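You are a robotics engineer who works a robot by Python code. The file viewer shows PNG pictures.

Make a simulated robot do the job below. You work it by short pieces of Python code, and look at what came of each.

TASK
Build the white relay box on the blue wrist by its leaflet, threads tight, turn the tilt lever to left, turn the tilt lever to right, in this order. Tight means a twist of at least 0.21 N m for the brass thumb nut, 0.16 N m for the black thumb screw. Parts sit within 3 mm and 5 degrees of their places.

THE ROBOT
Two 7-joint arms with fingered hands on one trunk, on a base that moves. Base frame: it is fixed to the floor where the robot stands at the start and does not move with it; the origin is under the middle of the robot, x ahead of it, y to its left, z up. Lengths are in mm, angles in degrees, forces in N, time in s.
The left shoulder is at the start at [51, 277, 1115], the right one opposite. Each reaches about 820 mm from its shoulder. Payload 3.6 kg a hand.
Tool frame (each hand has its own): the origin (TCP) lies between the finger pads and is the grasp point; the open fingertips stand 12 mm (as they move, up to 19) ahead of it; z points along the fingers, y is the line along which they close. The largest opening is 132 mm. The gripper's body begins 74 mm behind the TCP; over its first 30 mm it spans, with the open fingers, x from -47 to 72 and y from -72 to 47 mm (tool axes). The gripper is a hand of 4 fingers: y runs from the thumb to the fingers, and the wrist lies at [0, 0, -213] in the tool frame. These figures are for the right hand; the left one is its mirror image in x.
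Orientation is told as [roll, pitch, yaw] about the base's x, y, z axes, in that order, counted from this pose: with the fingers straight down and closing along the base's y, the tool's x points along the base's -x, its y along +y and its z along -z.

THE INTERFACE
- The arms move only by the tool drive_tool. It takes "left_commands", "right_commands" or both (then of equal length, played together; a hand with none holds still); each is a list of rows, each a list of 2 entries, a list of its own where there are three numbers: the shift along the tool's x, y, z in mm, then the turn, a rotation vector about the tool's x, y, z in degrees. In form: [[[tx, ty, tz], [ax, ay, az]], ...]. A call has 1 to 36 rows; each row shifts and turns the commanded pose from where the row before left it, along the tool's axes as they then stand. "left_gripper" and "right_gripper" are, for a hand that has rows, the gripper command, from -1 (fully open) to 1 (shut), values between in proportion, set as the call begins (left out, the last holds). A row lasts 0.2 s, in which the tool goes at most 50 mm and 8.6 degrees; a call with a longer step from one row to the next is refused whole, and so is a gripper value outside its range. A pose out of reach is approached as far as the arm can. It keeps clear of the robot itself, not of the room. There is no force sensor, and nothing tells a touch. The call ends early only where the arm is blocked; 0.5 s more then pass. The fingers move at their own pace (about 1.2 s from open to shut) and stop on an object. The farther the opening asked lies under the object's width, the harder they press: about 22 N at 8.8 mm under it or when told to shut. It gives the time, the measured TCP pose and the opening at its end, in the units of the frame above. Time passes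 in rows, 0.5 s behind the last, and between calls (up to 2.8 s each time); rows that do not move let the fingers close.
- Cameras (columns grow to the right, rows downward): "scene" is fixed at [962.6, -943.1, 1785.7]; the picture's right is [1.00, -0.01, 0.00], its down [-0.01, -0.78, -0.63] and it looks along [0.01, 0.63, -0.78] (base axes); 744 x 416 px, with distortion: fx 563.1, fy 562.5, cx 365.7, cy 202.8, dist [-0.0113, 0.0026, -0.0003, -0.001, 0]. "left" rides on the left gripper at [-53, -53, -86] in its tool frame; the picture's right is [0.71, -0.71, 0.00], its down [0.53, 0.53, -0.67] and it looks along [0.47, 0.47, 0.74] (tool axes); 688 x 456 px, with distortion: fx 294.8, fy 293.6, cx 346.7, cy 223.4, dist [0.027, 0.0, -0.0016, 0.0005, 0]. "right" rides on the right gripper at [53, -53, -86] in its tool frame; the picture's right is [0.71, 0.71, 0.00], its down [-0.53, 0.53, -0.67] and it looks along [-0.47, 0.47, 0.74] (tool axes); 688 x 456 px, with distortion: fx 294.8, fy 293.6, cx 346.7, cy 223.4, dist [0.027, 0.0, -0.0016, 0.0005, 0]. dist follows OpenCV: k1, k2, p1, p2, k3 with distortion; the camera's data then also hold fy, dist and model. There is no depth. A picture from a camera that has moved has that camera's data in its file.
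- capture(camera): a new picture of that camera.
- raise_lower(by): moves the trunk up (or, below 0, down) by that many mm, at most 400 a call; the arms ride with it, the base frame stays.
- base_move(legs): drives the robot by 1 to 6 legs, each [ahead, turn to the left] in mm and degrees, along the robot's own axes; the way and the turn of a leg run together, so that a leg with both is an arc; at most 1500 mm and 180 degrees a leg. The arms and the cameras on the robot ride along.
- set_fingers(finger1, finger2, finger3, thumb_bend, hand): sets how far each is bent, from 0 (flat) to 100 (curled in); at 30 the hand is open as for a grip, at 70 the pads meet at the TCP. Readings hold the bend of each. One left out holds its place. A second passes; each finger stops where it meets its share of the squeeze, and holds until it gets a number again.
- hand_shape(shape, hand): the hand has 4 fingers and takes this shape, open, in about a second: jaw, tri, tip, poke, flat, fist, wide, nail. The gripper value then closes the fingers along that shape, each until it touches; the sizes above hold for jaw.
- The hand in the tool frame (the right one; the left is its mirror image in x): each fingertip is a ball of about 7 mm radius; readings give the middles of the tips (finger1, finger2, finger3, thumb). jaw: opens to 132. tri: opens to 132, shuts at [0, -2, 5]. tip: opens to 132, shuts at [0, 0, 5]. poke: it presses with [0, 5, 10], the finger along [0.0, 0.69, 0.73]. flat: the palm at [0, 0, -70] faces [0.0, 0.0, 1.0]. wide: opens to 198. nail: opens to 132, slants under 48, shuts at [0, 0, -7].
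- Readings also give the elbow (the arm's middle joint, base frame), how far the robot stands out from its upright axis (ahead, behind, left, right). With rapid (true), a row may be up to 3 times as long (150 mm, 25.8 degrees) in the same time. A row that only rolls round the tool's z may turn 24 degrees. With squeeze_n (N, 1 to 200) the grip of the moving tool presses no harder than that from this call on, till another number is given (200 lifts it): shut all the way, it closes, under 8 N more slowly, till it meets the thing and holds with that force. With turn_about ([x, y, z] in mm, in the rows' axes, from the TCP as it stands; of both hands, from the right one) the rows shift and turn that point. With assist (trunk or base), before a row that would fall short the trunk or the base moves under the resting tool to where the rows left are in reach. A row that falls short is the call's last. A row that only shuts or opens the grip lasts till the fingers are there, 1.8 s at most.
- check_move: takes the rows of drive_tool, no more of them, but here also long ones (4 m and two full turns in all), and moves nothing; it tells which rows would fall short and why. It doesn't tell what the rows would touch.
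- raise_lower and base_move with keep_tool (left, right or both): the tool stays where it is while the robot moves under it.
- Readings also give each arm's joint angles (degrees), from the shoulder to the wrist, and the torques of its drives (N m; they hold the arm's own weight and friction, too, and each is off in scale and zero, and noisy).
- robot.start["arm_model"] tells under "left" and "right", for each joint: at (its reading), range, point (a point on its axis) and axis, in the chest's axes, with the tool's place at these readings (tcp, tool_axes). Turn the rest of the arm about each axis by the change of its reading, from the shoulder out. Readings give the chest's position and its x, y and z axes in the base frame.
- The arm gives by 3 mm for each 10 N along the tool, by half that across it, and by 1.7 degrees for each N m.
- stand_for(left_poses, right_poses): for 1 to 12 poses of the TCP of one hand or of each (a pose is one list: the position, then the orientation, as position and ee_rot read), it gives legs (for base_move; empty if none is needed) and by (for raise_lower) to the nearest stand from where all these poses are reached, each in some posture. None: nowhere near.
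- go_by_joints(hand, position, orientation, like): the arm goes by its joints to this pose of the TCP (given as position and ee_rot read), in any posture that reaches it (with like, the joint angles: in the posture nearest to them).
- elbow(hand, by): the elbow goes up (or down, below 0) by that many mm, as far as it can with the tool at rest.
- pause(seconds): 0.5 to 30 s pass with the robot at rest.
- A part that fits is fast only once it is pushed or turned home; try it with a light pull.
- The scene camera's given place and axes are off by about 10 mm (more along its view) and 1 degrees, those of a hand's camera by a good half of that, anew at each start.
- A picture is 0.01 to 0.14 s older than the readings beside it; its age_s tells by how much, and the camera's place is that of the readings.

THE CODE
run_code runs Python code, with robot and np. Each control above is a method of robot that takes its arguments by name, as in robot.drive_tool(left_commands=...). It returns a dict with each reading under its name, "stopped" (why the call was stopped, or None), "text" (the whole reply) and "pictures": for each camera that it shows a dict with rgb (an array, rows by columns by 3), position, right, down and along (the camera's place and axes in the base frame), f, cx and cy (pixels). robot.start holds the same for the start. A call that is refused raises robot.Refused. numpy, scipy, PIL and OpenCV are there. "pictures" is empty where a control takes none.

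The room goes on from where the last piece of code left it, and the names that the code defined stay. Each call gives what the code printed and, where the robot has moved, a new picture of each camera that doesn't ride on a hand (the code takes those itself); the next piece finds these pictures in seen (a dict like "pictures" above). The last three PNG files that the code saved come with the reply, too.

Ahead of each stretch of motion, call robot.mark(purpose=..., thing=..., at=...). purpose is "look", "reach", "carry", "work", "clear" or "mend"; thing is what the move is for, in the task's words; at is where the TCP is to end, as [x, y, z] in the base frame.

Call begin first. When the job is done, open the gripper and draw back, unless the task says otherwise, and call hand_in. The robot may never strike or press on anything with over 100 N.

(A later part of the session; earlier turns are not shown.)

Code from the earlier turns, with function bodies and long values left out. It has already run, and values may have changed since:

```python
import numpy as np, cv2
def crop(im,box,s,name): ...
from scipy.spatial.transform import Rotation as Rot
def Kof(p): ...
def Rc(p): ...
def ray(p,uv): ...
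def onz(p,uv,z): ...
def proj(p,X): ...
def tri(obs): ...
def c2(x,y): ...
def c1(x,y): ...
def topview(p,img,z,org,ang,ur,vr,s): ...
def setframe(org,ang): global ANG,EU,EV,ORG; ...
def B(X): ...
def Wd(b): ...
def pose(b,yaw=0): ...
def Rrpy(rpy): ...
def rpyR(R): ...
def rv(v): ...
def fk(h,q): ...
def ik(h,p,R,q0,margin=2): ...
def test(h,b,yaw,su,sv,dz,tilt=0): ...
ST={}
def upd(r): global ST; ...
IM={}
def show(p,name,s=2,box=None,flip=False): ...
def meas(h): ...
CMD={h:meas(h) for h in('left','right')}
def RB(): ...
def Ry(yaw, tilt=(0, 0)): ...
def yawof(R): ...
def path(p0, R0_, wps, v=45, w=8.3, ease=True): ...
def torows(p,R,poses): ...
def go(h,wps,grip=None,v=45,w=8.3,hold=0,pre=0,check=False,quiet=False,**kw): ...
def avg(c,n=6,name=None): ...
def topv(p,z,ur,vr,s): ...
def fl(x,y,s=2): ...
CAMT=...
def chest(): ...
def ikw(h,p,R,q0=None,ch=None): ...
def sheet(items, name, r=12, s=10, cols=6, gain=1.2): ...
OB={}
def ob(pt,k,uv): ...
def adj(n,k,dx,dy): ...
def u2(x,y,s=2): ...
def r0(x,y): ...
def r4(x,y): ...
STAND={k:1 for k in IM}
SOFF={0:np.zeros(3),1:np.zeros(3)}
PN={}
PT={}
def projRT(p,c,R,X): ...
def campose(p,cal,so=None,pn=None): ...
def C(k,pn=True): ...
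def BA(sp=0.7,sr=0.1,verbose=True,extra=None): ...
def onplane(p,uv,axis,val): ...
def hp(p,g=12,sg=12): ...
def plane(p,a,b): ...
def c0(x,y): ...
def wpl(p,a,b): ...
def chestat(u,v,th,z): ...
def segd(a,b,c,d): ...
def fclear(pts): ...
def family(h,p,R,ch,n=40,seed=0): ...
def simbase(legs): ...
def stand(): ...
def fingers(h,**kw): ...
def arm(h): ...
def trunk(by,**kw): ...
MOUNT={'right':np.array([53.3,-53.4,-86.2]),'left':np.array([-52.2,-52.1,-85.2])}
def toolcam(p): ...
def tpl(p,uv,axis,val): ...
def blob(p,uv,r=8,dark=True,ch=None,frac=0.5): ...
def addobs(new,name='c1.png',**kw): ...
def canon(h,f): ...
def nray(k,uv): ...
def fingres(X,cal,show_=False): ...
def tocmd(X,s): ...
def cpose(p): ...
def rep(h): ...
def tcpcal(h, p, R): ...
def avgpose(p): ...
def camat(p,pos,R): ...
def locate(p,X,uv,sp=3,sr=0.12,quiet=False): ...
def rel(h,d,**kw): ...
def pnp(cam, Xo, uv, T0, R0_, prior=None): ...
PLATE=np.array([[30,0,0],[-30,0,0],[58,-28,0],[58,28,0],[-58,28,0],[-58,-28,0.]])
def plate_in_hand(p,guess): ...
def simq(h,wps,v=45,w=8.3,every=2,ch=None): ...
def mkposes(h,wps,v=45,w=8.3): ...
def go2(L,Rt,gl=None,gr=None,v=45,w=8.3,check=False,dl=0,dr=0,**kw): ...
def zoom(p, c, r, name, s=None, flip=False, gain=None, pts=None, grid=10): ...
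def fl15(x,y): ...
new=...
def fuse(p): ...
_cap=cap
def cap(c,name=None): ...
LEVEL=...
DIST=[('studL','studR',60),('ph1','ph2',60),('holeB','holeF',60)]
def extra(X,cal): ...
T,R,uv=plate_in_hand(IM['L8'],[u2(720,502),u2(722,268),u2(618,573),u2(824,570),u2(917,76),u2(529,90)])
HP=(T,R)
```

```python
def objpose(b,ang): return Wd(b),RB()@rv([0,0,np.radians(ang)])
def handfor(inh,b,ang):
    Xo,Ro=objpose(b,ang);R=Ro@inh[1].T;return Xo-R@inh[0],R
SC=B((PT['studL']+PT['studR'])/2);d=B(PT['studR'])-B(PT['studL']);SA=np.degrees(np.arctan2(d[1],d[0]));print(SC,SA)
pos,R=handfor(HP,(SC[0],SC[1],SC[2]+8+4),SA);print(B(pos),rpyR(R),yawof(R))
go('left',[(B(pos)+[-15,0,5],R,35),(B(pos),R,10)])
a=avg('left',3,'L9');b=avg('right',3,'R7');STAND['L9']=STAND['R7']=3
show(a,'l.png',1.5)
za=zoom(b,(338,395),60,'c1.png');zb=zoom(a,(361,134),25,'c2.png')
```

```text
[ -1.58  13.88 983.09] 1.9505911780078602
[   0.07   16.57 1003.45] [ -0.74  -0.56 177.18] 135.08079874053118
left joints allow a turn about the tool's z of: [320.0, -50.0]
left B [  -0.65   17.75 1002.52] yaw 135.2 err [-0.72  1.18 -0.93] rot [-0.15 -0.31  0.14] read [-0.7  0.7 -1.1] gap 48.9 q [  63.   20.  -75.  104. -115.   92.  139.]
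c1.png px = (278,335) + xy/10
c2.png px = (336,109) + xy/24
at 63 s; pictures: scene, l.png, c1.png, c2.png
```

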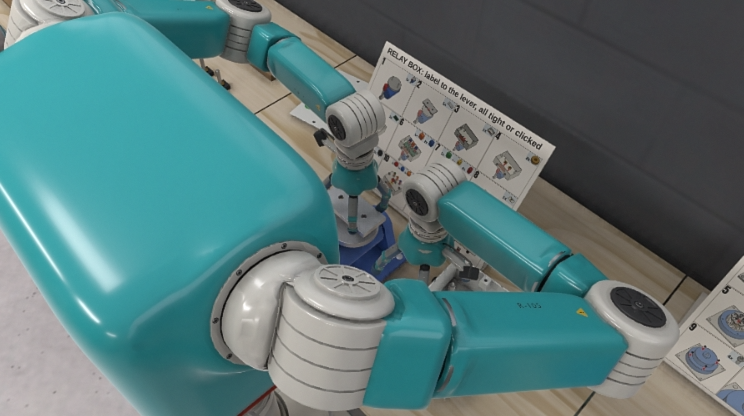

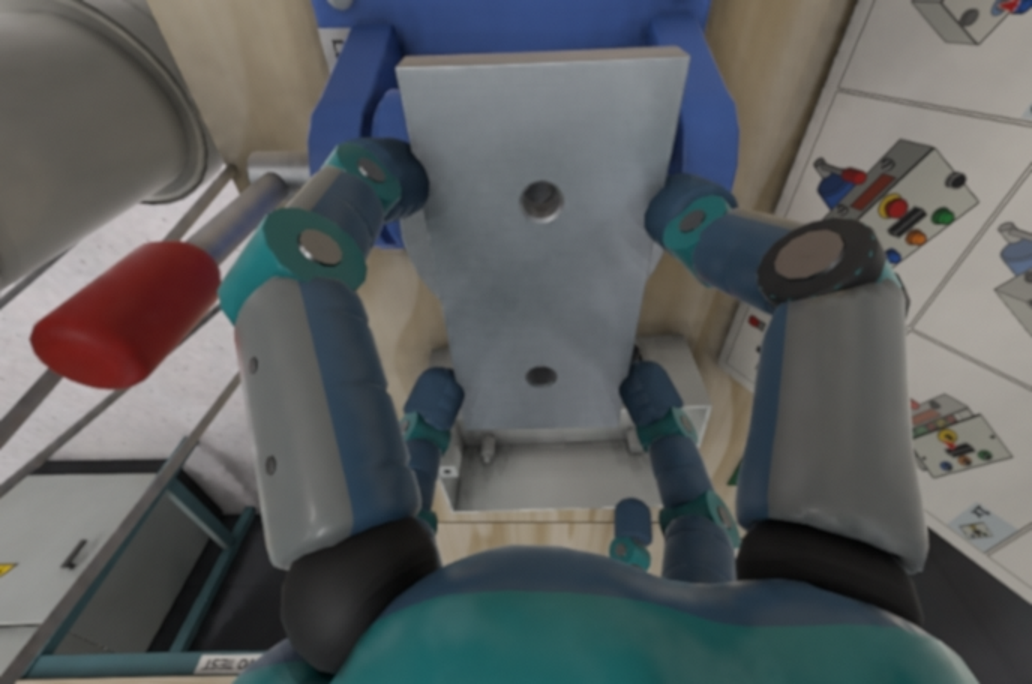

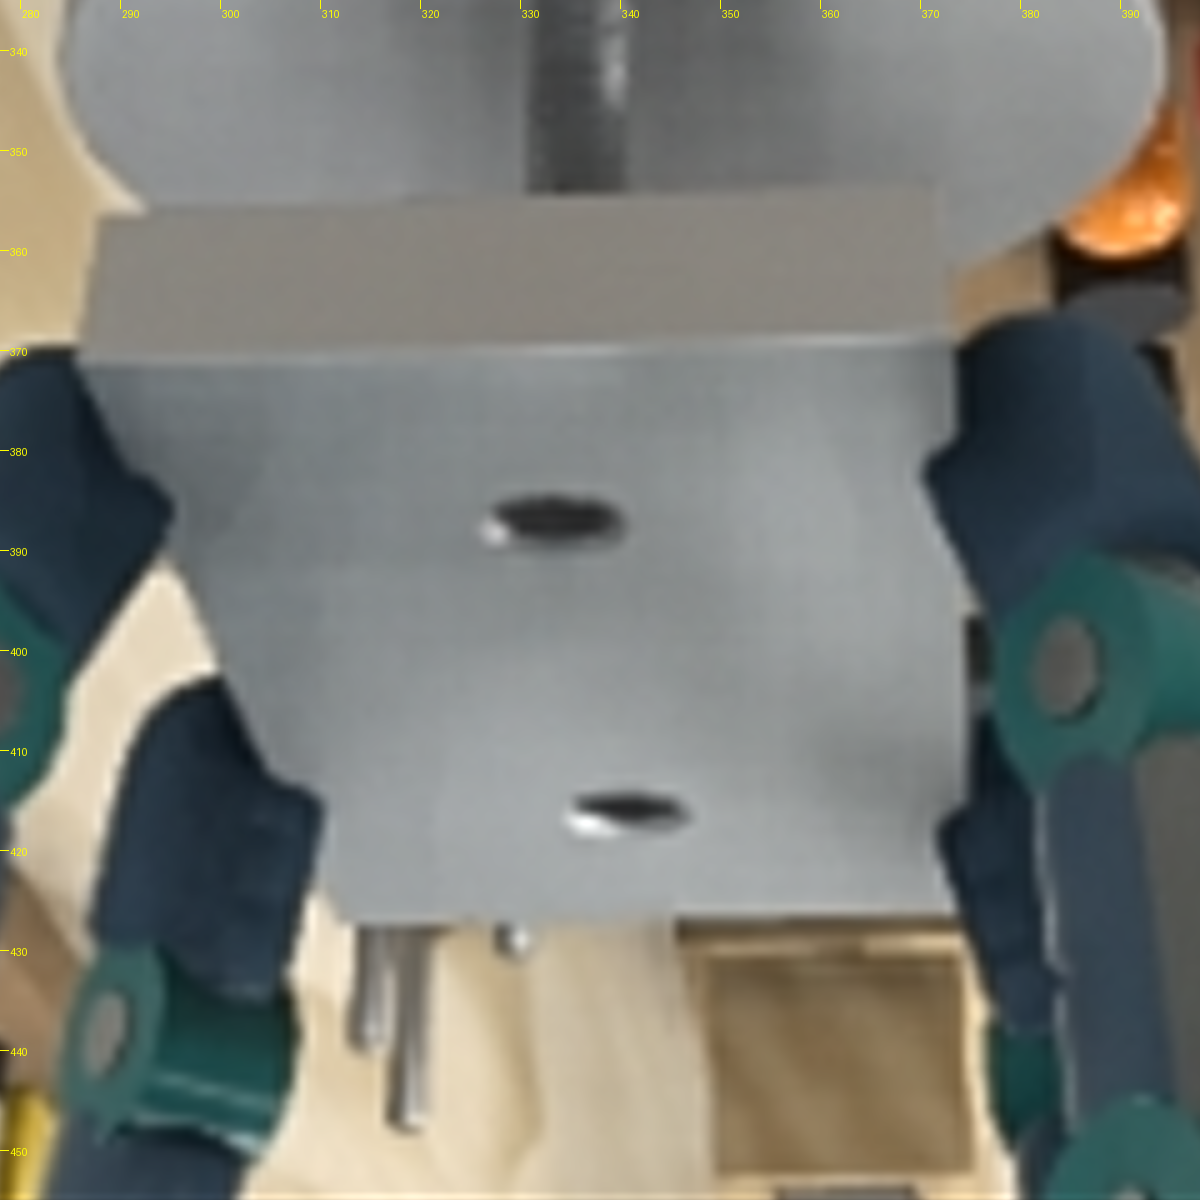

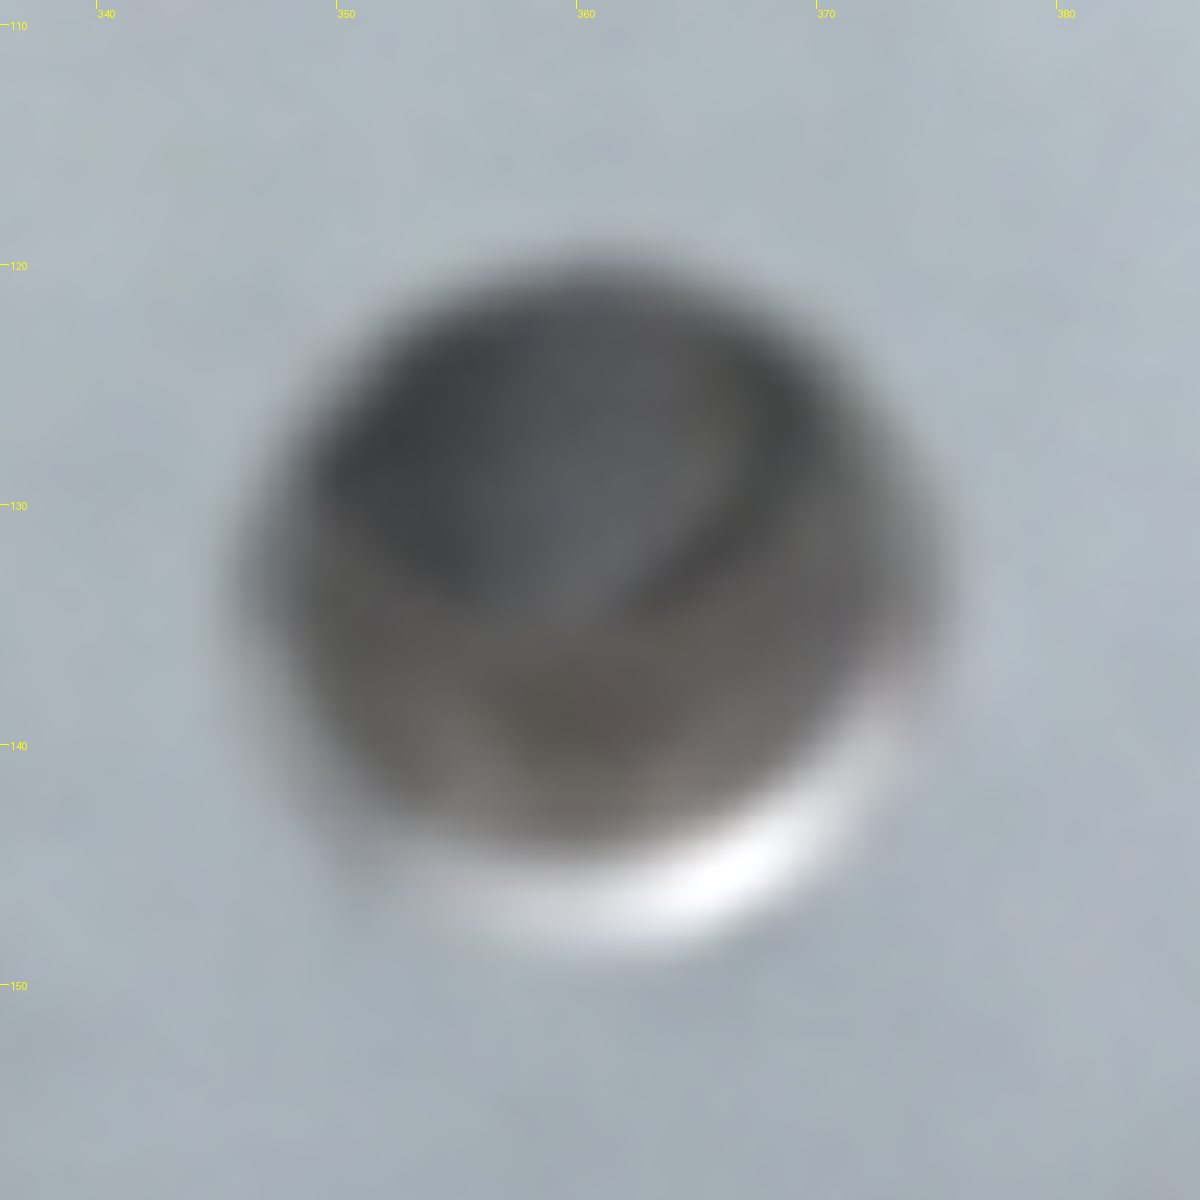

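```python
def g8(p): return np.asarray(p['rgb'],np.float32).mean(2).clip(0,255).astype(np.uint8)
def track(pa,pb,uvs,guess=None,win=21):
    u=np.float32(uvs).reshape(-1,1,2);g=u.copy() if guess is None else np.float32(guess).reshape(-1,1,2)
    a,b=g8(pa),g8(pb);b=(b.astype(np.float32)*np.median(a)/np.median(b)).clip(0,255).astype(np.uint8)
    o,st,er=cv2.calcOpticalFlowPyrLK(a,b,u,g,winSize=(win,win),maxLevel=1,flags=cv2.OPTFLOW_USE_INITIAL_FLOW,criteria=(3,50,0.005));return o[:,0].astype(float)
def relocate(kref,p,names):
    u0=np.array([OB[n][kref] for n in names]);u1=track(IM[kref],p,u0);print('flow',(u1-u0).round(1).tolist())
    cr=C(kref);X=[]
    for n,u in zip(names,u0):
        o,d=ray(cr,u);X.append(o+d*((PT[n]-o)@d))
    pos,R=locate(p,X,u1,sp=5,sr=.6,quiet=True);return camat(p,pos,R)
cb=relocate('R6',b,['wbBR','wbFR','boxBL','boxFL','bossB'])
print('flange flow',track(IM['R6'],b,[(283,341),(393,341)])-[(283,341),(393,341)])
uv=[za(553,522),za(627,815),za(958,339),za(77,368),za(341,926)]
T,R,e=pnp(cb,PLATE[[0,1,2,3,4]],uv,*objpose((SC[0],SC[1],995),SA),prior=[5,5,5,.5,.5,1])
print(B(T),np.degrees(Rot.from_matrix(RB().T@R).as_rotvec()),e.round(1))
print('holes',B(T+PLATE[:2]@R.T),'studs',B(PT['studR']),B(PT['studL']))
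print('thickness',[proj(cb,T+R@[58,28,-t])[0] for t in(8,10)],za(99,216))
print('near stud now at',proj(cb,PT['studR']-[0,0,15]),za(577,120))
ca=C('L9',False);print(proj(ca,[PT[n] for n in('bossF','boxFR','boxBL','wbFL','studL')]))
sheet([(n,a,proj(ca,PT[n])[0]) for n in('bossF','boxFR','boxBL','wbFL','studL')],'c1.png')
```

```text
flow [[0.7, 0.3], [0.7, 0.1], [1.8, 1.1], [0.2, 0.7], [2.8, 2.6]]
flange flow [[ 1.5   0.49]
 [ 0.97 -0.4 ]]
[ -3.35  14.76 995.56] [-0.04  0.55  2.31] [ 0.4  0.4  0.1 -0.3 -0.1 -0.1 -0.2 -0.  -0.2 -0.1]
holes [[ 26.62  15.97 995.27]
 [-33.32  13.55 995.85]] studs [ 28.41  14.9  983.06] [-31.57  12.85 983.12]
thickness [array([287.42, 359.09]), array([287.88, 356.04])] (287.9, 356.6)
near stud now at [[336.01 347.74]] (335.7, 347.0)
[[298.8  313.04]
 [301.22 340.6 ]
 [475.42 268.08]
 [221.51 -10.86]
 [356.47 123.12]]
at 63 s; pictures: c1.png
```

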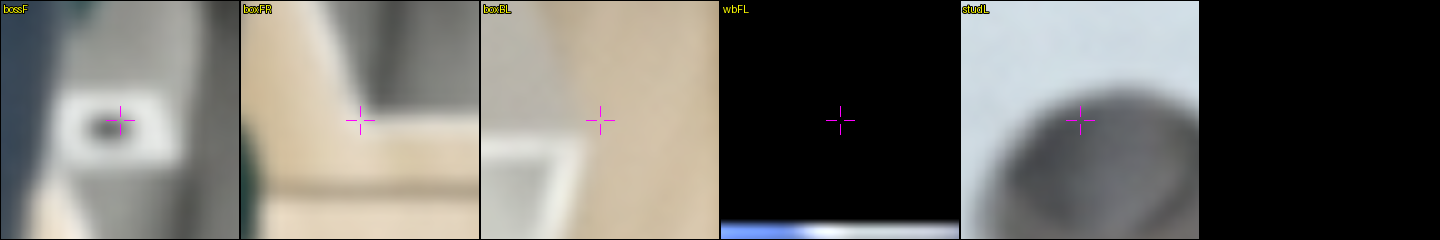

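```python
def nudge(h,d,dyaw=0,tilt=(0,0),**kw):
    R=rv(RB()@np.radians([tilt[0],tilt[1],dyaw]))@CMD[h][1];return (B(CMD[h][0])+np.array(d,float),R)
p1,R=nudge('left',(2.1,-0.6,-0.5),-0.3,(0,-0.3))
go('left',[(p1,R),(p1+[0,0,-8],R,3)])
a=avg('left',3);b=avg('right',3)
zoom(a,(361,134),25,'c2.png',s=16);za=zoom(b,(338,385),60,'c1.png',s=7)
print(ST['left_bend']);print(track(IM['L9'],a,[(361,134),(360,251),(265,45),(458,38)])-[(361,134),(360,251),(265,45),(458,38)])
```

```text
left joints allow a turn about the tool's z of: [320.0, -50.0]
left B [  1.52  16.3  993.93] yaw 134.8 err [-0.66  0.34 -1.02] rot [-0.28 -0.05  0.01] read [ 0.7 -0.1 -0.6] gap 49.2 q [  63.   19.  -76.  103. -116.   91.  138.]
c2.png px = (336,109) + xy/16
c1.png px = (278,325) + xy/7
[43.0, 45.0, 47.0, 53.0]
[[-0.39  1.19]
 [-0.29  0.46]
 [-0.11  0.9 ]
 [-0.43  0.51]]
at 64 s; pictures: scene, c2.png, c1.png
```

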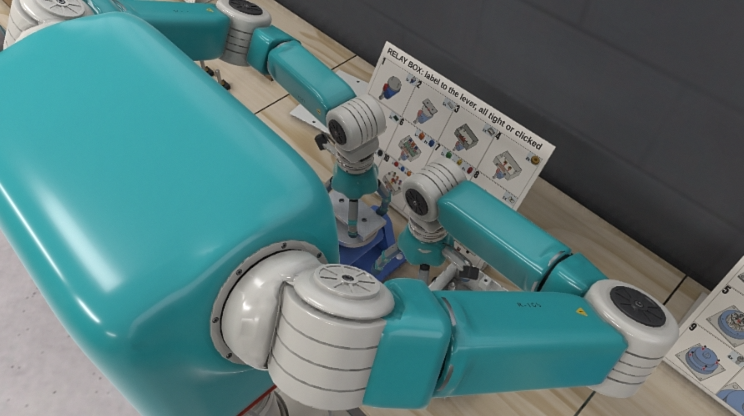

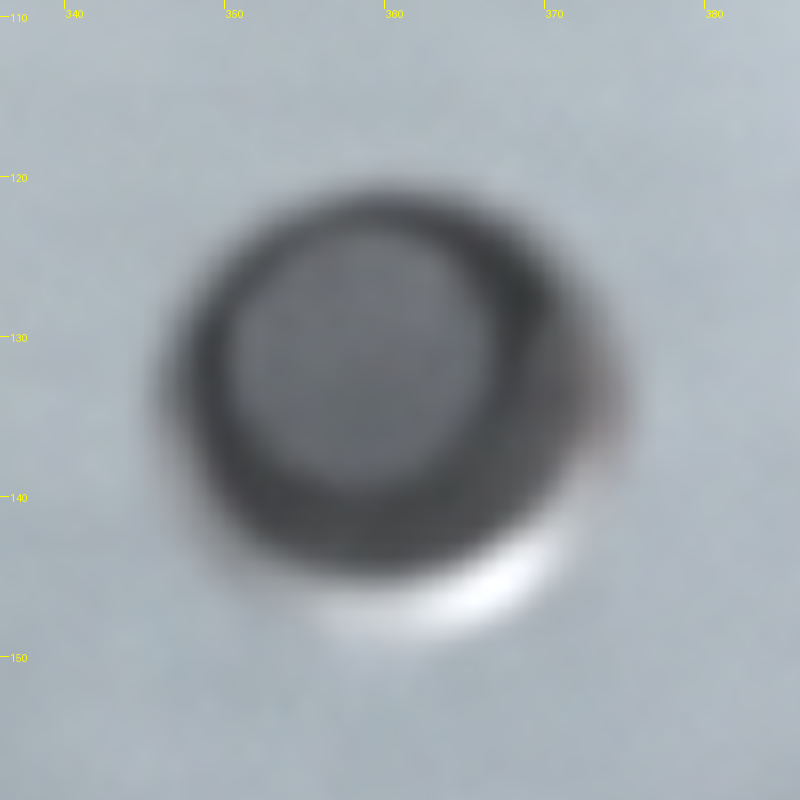

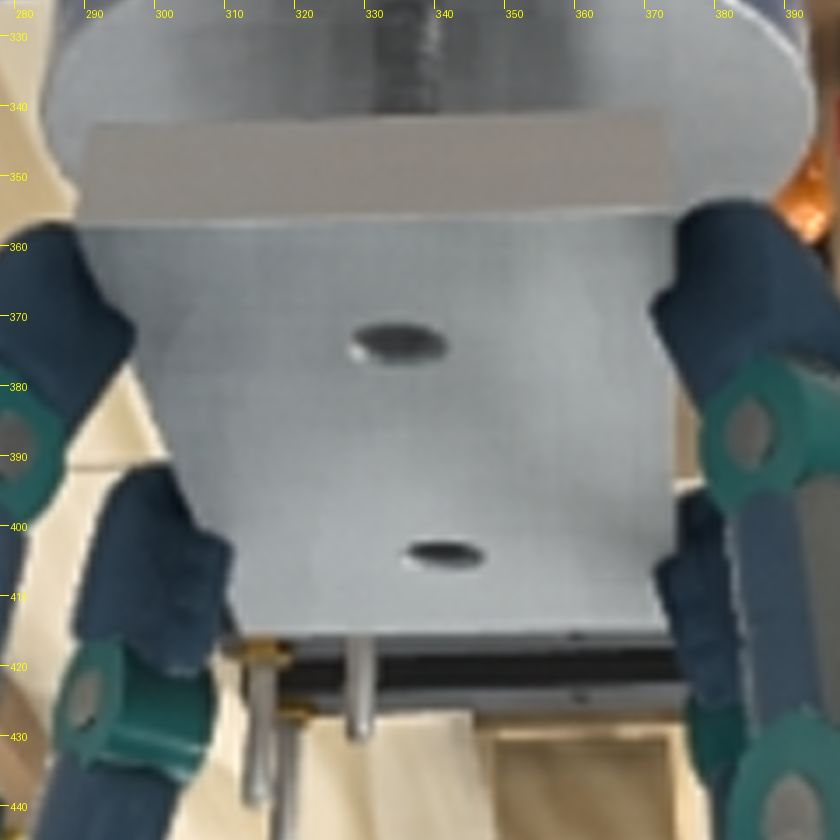

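```python
def zon(cam,uv,X):
    o,d=ray(cam,uv);t=((np.array(X)[:2]-o[:2])@d[:2])/(d[:2]@d[:2]);return (o+t*d)[2]
c6=C('R6');sc_=Wd(SC)
ZF=zon(c6,(335.2,327.8),PT['studR']);print('flange z',ZF,zon(c6,(337.8,342),sc_),B(onz(c6,(337,314.5),ZF)),B(onz(c6,(338,367.5),ZF)))
dz=ZF+10-987.0;print(dz)
rel('left',(0,-0.4,dz),v=8)
a=avg('left',3,'L10');b=avg('right',3,'R8');STAND['L10']=STAND['R8']=3
show(a,'l.png',1.5);za=zoom(b,(338,355),70,'c1.png',s=7)
print(ST['left_bend']);print(track(IM['L9'],a,[(265,45),(458,38)])-[(265,45),(458,38)])
```

```text
flange z 951.7417116360457 948.5709696929406 [ 47.96  12.8  951.74] [-46.13  16.32 951.74]
-25.258288363954307
left joints allow a turn about the tool's z of: [320.0, -60.0]
left B [  0.84  16.58 969.14] yaw 134.8 err [-1.33  1.02 -0.55] rot [-0.23 -0.09 -0.01] read [ 0.2  1.5 -0.3] gap 49.2 q [  61.   18.  -78.  101. -118.   88.  137.]
c1.png px = (268,285) + xy/7
[43.0, 45.0, 47.0, 54.0]
[[-0.46  0.75]
 [-0.95  0.97]]
at 65 s; pictures: scene, l.png, c1.png
```

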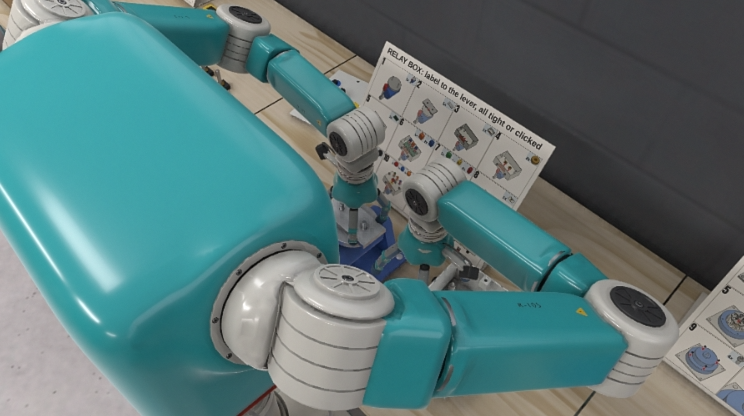

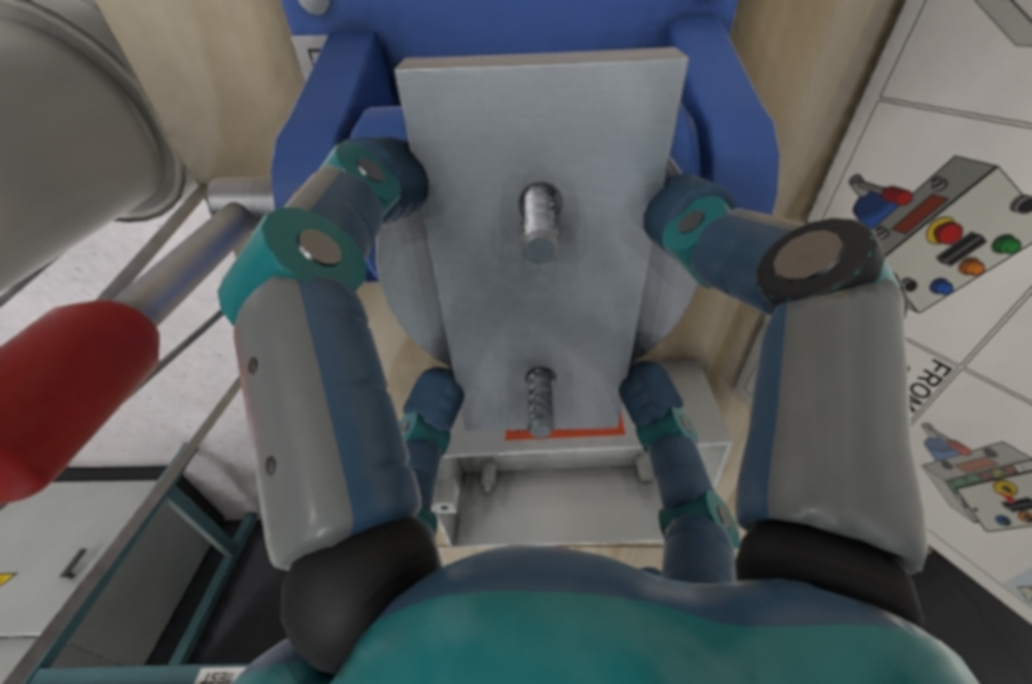

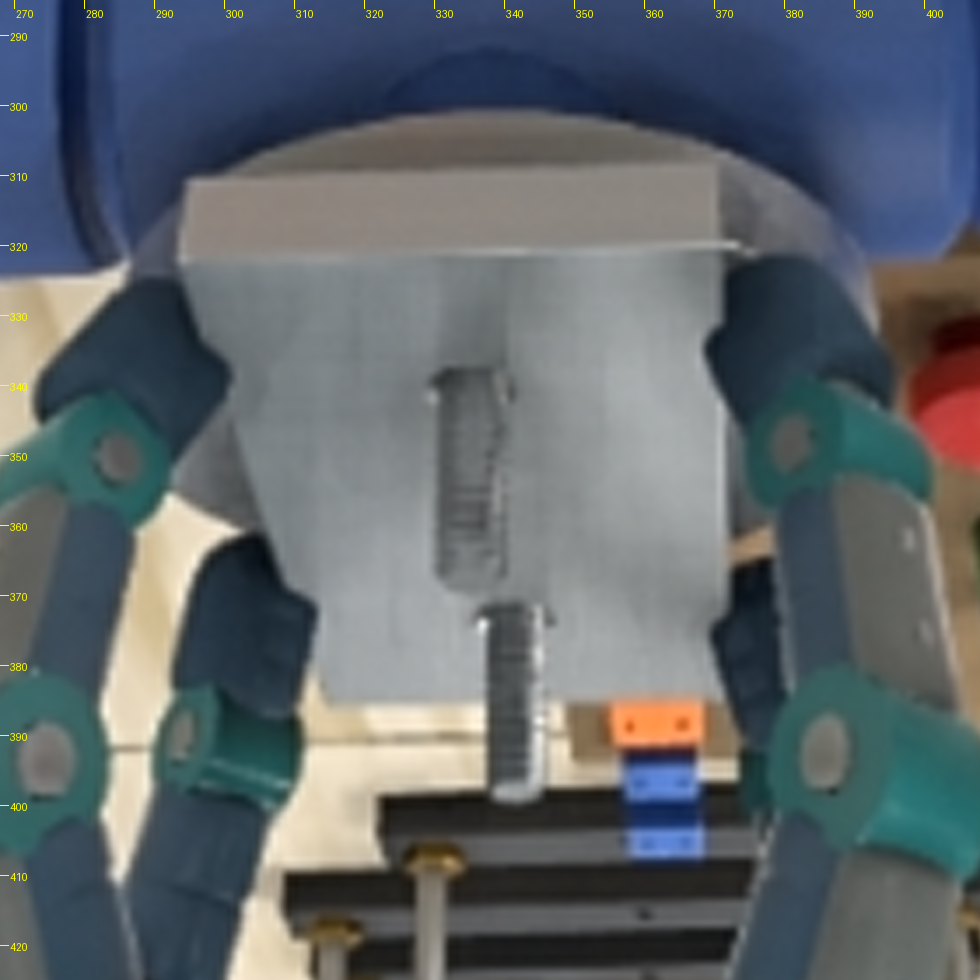

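```python
robot.mark(purpose='clear',thing='grey plate of leaflet step 2',at=list(Wd((-215,5,1005))))
rel('left',(0,0,-0.8),quiet=True) if False else None
fingers('left',finger1=36,finger2=36,finger3=36,thumb_bend=36)
BC=B(np.mean([PT[n] for n in('boxBL','boxBR','boxFR','boxFL')],0));print(BC)
robot.mark(purpose='reach',thing='white relay box',at=list(Wd((BC[0],BC[1],895))))
go2([((1,16,1008),135),((-215,5,1005),135)],[((BC[0],BC[1],945),5.8,20)],gl=-0.5)
r=upd(robot.hand_shape(shape='wide',hand='right'));print(ST['right_bend'],ST['right_fingertips'],ST['right_finger_gap'])
a=avg('left',3,'L11');b=avg('right',3,'R9');STAND['L11']=STAND['R9']=3
print(ST['left_bend'],ST['left_fingertips'])
show(a,'l.png',2);show(b,'r.png',2)
```

```text
left bend [36.0, 36.0, 36.0, 36.0] tips [[-63.6, -0.3, 5.3], [-0.1, 62.6, 4.7], [63.0, 0.0, 6.3], [0.2, -64.1, 5.1]] gap 74.5
[237.45  45.07 894.48]
left joints allow a turn about the tool's z of: [320.0, -70.0]
right joints allow a turn about the tool's z of: [230.0, -160.0]
left B [-217.44    5.68 1003.13] yaw 134.8 err [-2.44  0.68 -1.87] rot [-0.14 -0.17 -0.19] read [-2.2  0.6 -2. ] gap 99.2 q [  52.   60.  -73.  128. -114.   81.  123.]
right B [235.84  44.44 943.44] yaw 6.0 err [-1.61 -0.63 -1.56] rot [-0.42 -0.09  0.23] read [-1.5 -0.5 -0.9] gap 132.3 q [ 48.  51. -73. 113.  61. -79. -24.]
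[0.0, 0.0, 0.0, 3.0] [[102.3, 0.4, -14.8], [0.1, 102.0, -14.1], [-102.0, 0.2, -14.8], [-0.1, -103.9, -17.5]] 195.4
[40.0, 40.0, 40.0, 40.0] [[-56.0, -0.1, 6.2], [0.4, 55.7, 5.7], [56.5, -0.1, 6.0], [-0.6, -56.0, 5.4]]
at 69 s; pictures: scene, l.png, r.png
```

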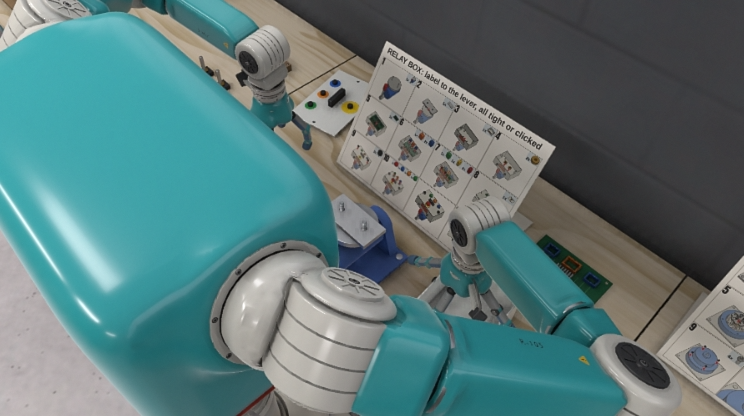

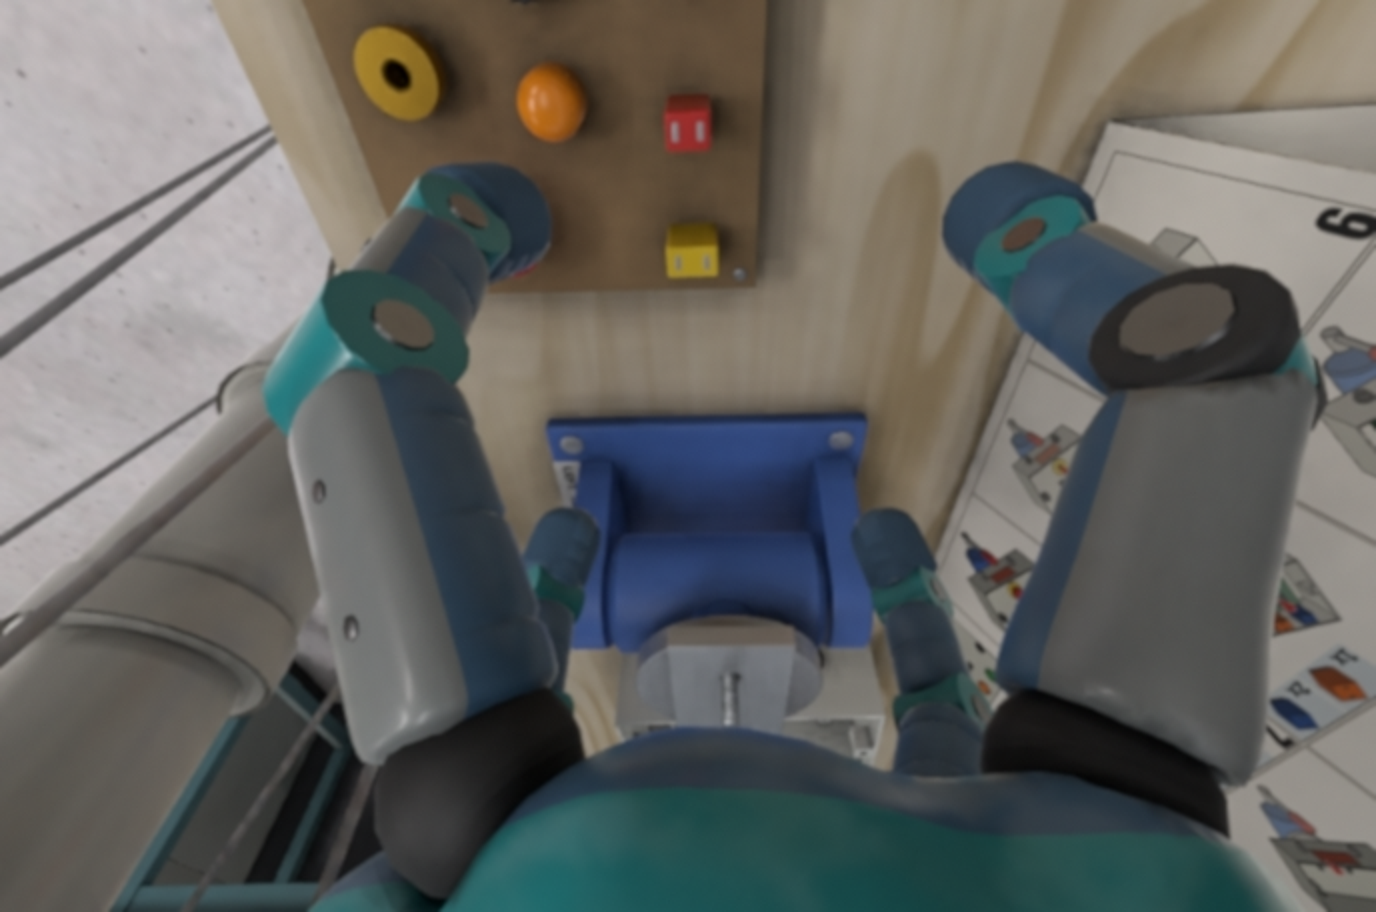

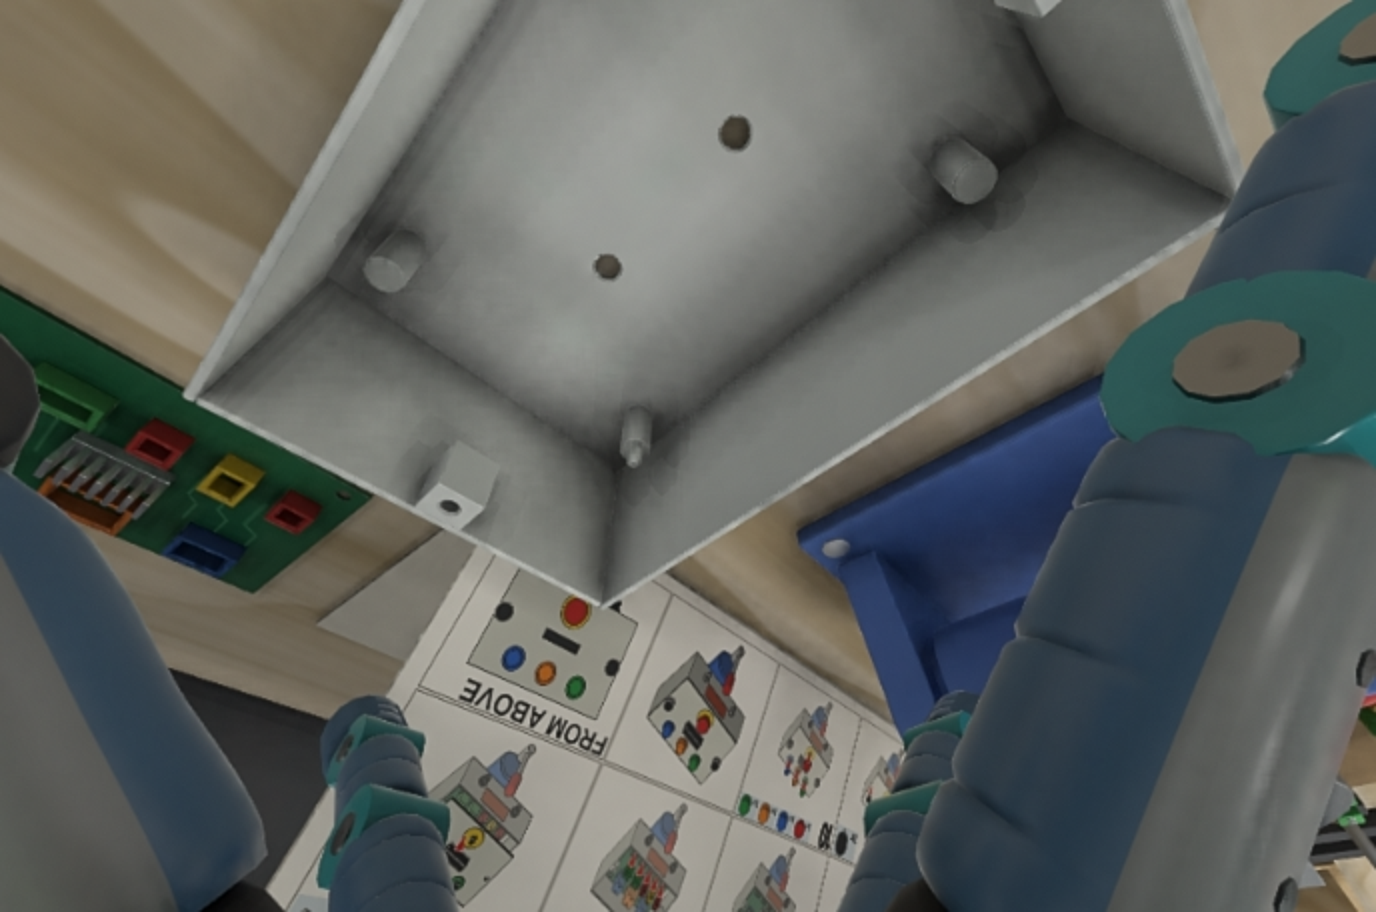

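```python
b=IM['R9'];a=IM['L11']
new={'holeF':[('R9',blob(b,u2(735,132),14))],'holeB':[('R9',blob(b,u2(608,266),12))],'bossB':[('R9',blob(b,u2(450,506),8))],'boxBL':[('R9',u2(603,609))],'boxBR':[('R9',u2(183,397))],'wbBR':[('R9',u2(836,548))],'footBR':[('R9',u2(317,624))],
'nutB':[('L11',u2(397,74))],'trayBRs':[('L11',u2(739,273))],'wbFL':[('L11',u2(571,444))],
'pinA':[('R9',u2(635,463)),('R6',fl(987,725)),('R3',fl(562,433)),('R2',fl(682,385))],'soFL':[('R9',u2(972,180)),('R6',fl(587,781))],'soBR':[('R9',u2(386,273)),('R1',fl(713,889))]}
addobs(new)
fingers('right',finger1=38,finger3=38,finger2=19,thumb_bend=19)
```

```text
right bend [24.0, 13.0, 24.0, 12.0] tips [[79.4, -0.2, 1.7], [0.4, 88.4, -3.3], [-79.6, -0.2, 2.6], [0.2, -84.0, -1.3]] gap 100.7
at 70 s; pictures: scene, c1.png
```

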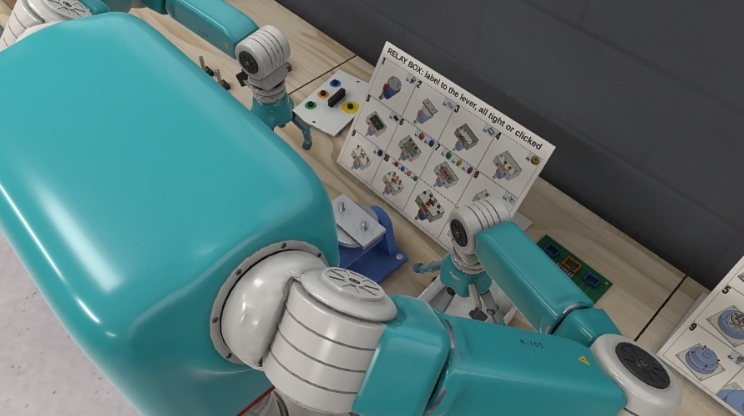

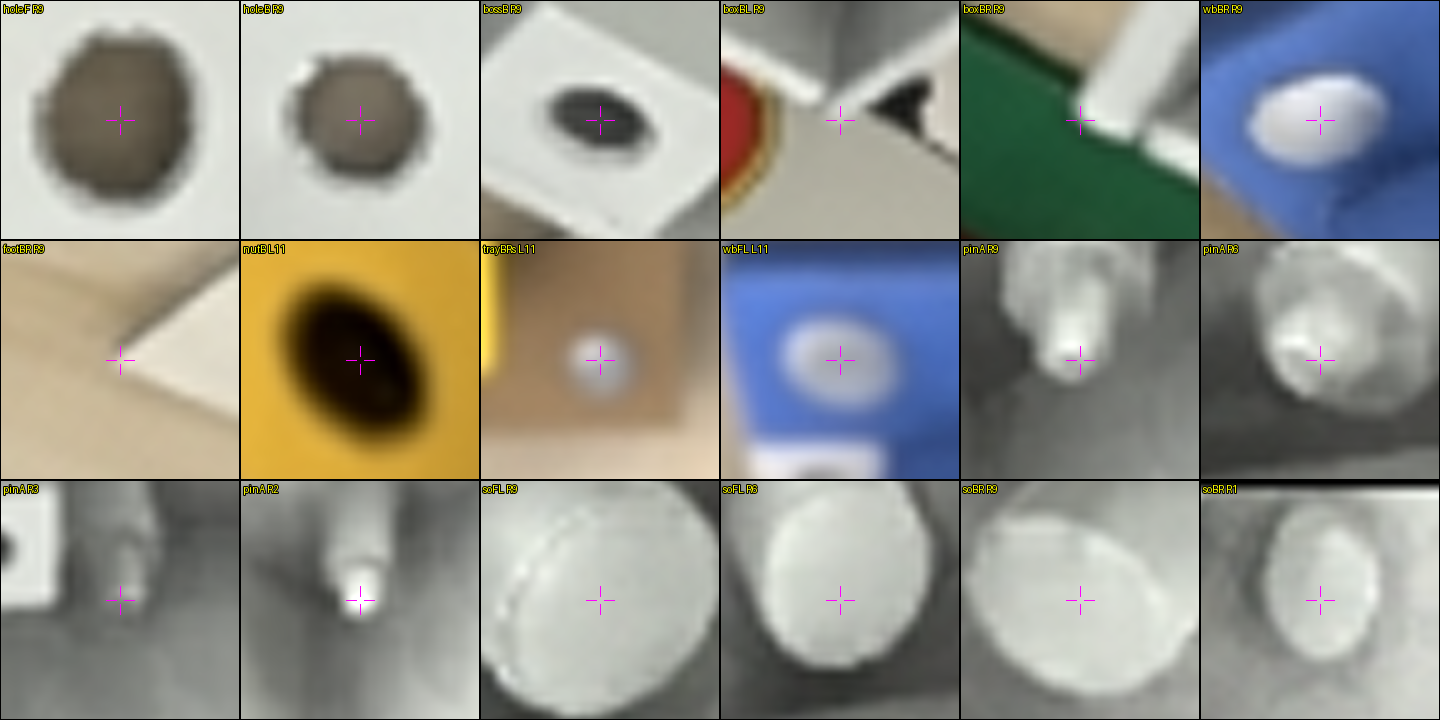

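```python
adj('pinA','R9',-8,4);adj('pinA','R6',-20,-10);adj('pinA','R3',5,-2);adj('soFL','R9',12,3);adj('soFL','R6',7,-28);adj('soBR','R9',-2,8);adj('soBR','R1',2,-14);adj('nutB','L11',-4,3);adj('wbBR','R9',-2,0)
BA(sp=1.0,sr=0.2,extra=extra,verbose=1)
for n in('boxBL','boxBR','boxFR','boxFL','holeB','holeF','bossB','bossF','pinA','soFL','soBR','studL','studR','nutB'):print(n,B(PT[n]))
BC=B(np.mean([PT[n] for n in('boxBL','boxBR','boxFR','boxFL')],0))
def off(k):
    # where the hand truly was (by the map) minus where it was told to be
    p=IM[k];pn=PN[k];pos,R=p['tcp'],Rrpy(p['rot']);c=np.array(p['position']);Q=rv(np.radians(pn[3:]))
    pos=c+pn[:3]+Q@(pos-c);R=Q@R
    return RB().T@(pos-p['cmd'][0]),np.degrees(RB().T@Rot.from_matrix(R@p['cmd'][1].T).as_rotvec())
o,orr=off('R9');print(o,orr,off('L11'))
go('right',[((BC[0]-o[0],BC[1]-o[1],914),5.8-orr[2])],v=20);print(ST['right_bend'],ST['right_fingertips'])
```

```text
cost 89.73580158454595
left [-7.67  0.67 -6.74 -0.08 -0.27 -0.42] +- [0.46 0.73 1.03 0.13 0.14 0.13]
right [ 7.21 -4.73  9.35  0.26 -0.06  0.35] +- [0.41 0.73 0.95 0.11 0.11 0.11]
scene [ 4.39 -3.98 -9.9  -0.52  0.08 -1.03] +- [2.29 2.6  2.18 0.13 0.12 0.11]
{0: array([-1.33,  0.67,  0.2 ]), 1: array([0.84, 2.52, 0.09]), 2: array([-0.36,  0.89,  0.06]), 3: array([0., 0., 0.])}
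L1 [ 0.53 -0.07  0.11  0.   -0.14 -0.12] rms 0.17 []
L11 [-0.53 -0.34  0.44 -0.06  0.11  0.  ] rms 0.07 []
L2 [-0.01  0.04  0.03 -0.02  0.02  0.02] rms 0.24 []
L3 [-0.01  0.01 -0.31 -0.01  0.02 -0.01] rms 0.24 []
L7 [ 0.62 -0.58  0.24 -0.19 -0.17  0.09] rms 0.11 []
L8 [-0.44  0.5  -0.3   0.1  -0.    0.11] rms 0.17 []
R0 [-0.08  0.04 -0.41 -0.02 -0.    0.1 ] rms 0.12 []
R1 [ 0.39 -0.16 -1.34 -0.01  0.04 -0.07] rms 0.26 []
R2 [-0.77  0.07  0.52  0.02  0.02  0.06] rms 0.26 []
R3 [ 0.35  0.45 -0.06 -0.11  0.08  0.15] rms 0.21 []
R4 [-0.45 -0.13  0.34  0.01  0.09  0.19] rms 0.31 []
R5 [ 0.57 -3.08  0.6  -0.46  0.03 -0.88] rms 0.32 []
R6 [-0.08  1.59  0.21  0.26 -0.01  0.27] rms 0.15 []
R9 [-0.13  1.63 -0.1   0.1  -0.2   0.14] rms 0.28 []
S [ 0.  0.  0. -0. -0.  0.] rms 0.29 [('studR', [0.4, -1.3])]
boxBL [158.76 141.86 894.33]
boxBR [297.   155.85 894.48]
boxFR [317.15 -53.02 894.38]
boxFL [179.58 -66.66 894.44]
holeB [235.41  74.51 821.83]
holeF [241.24  14.81 821.83]
bossB [229.11 138.32 894.17]
bossF [247.41 -49.22 894.33]
pinA [180.41 111.06 851.98]
soFL [194.24 -32.1  844.97]
soBR [282.81 120.51 845.33]
studL [-30.89  12.95 982.97]
studR [ 29.09  14.85 982.94]
nutB [-252.37 -109.    851.95]
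[-2.99  1.02 -1.54] [-0.2  -0.16  0.47] (array([-2.71,  0.41, -1.77]), array([-0.24,  0.01, -0.16]))
right joints allow a turn about the tool's z of: [260.0, -160.0]
right B [239.64  43.2  912.86] yaw 5.8 err [-1.47 -0.29 -1.14] rot [-0.49 -0.01  0.43] read [-1.8  0.2 -1.2] gap 92.1 q [ 45.  49. -74. 109.  58. -76. -25.]
[34.0, 13.0, 34.0, 16.0] [[66.4, -1.1, 5.3], [0.4, 88.4, -3.3], [-65.2, -0.6, 6.3], [0.2, -84.0, -1.3]]
at 71 s; pictures: scene
```

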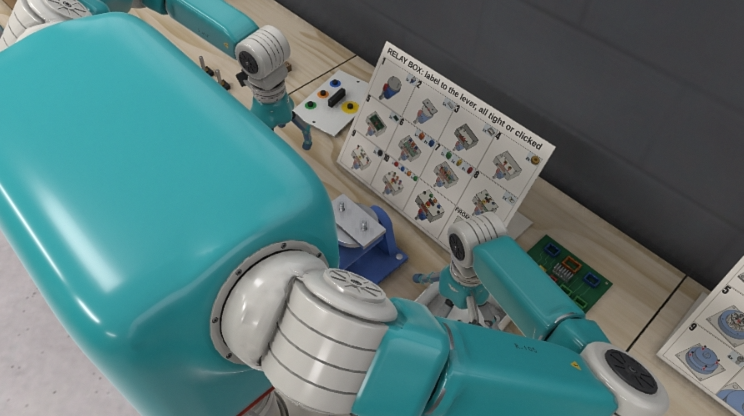

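```python
rel('right',(0,0,-21),v=11,squeeze_n=22)
fingers('right',finger2=45,thumb_bend=45)
b=avg('right',3,'R10');STAND['R10']=3;show(b,'r.png',2)
```

```text
right joints allow a turn about the tool's z of: [260.0, -180.0]
right B [238.88  41.99 891.33] yaw 5.8 err [-2.23 -1.5  -1.67] rot [-0.5   0.01  0.47] read [-1.9 -1.3 -2. ] gap 88.6 q [ 44.  48. -75. 106.  56. -74. -26.]
right bend [38.0, 21.0, 38.0, 31.0] tips [[59.5, 0.3, 4.8], [0.5, 80.4, 0.9], [-60.2, 1.0, 5.1], [-0.1, -73.4, 5.6]] gap 79.6
at 73 s; pictures: scene, r.png
```

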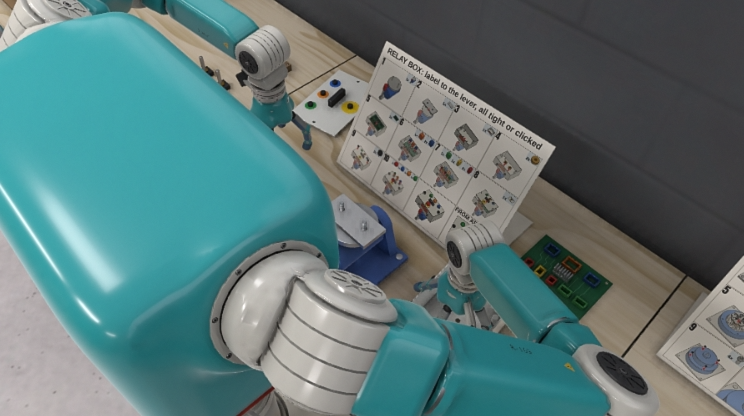

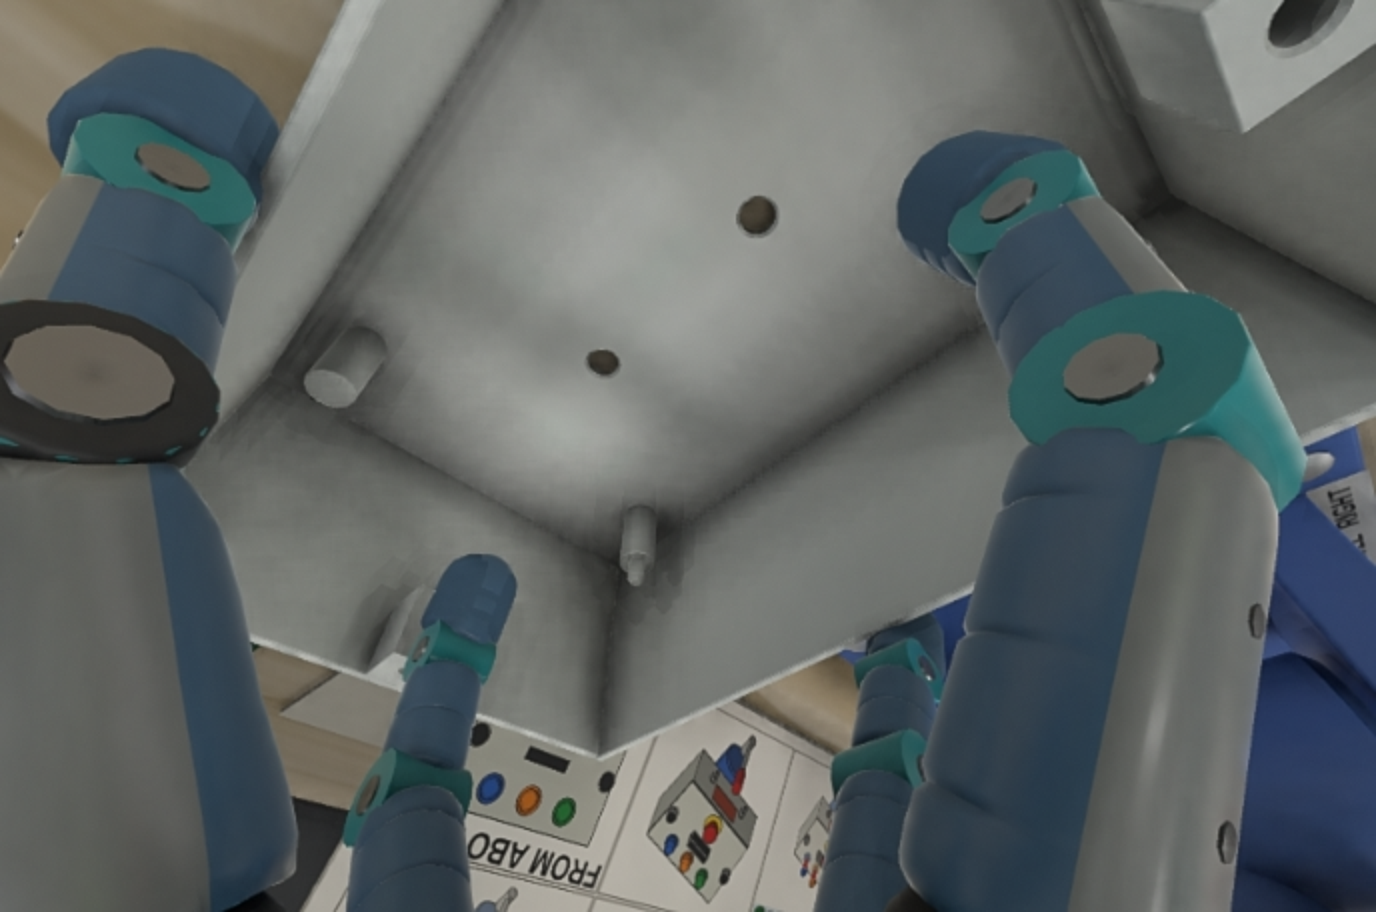

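```python
robot.mark(purpose='carry',thing='white relay box',at=list(Wd((SC[0],SC[1],1035))))
rel('right',(0,0,22),v=7,pre=2);print(ST['right_bend'],ST['right_fingertips'])
b=avg('right',3,'R11');STAND['R11']=3;show(b,'r.png',2)
for k in('R10','R11'):print([blob(IM[k],u2(*q),16).round(1) for q in[(757,215),(603,362)]])
```

```text
right joints allow a turn about the tool's z of: [260.0, -160.0]
right B [239.1   43.25 913.85] yaw 5.7 err [-2.02 -0.24 -1.15] rot [-0.46 -0.    0.36] read [-1.8 -0.1 -1.7] gap 75.8 q [ 45.  49. -74. 110.  58. -76. -25.]
[38.0, 28.0, 38.0, 32.0] [[59.5, 0.3, 4.8], [-0.1, 75.1, 5.6], [-60.2, 1.0, 5.1], [-0.5, -67.3, 6.1]]
[array([378.3, 107.4]), array([301.1, 180.8])]
[array([376.6,  95.9]), array([300. , 184.7])]
at 75 s; pictures: scene, r.png
```

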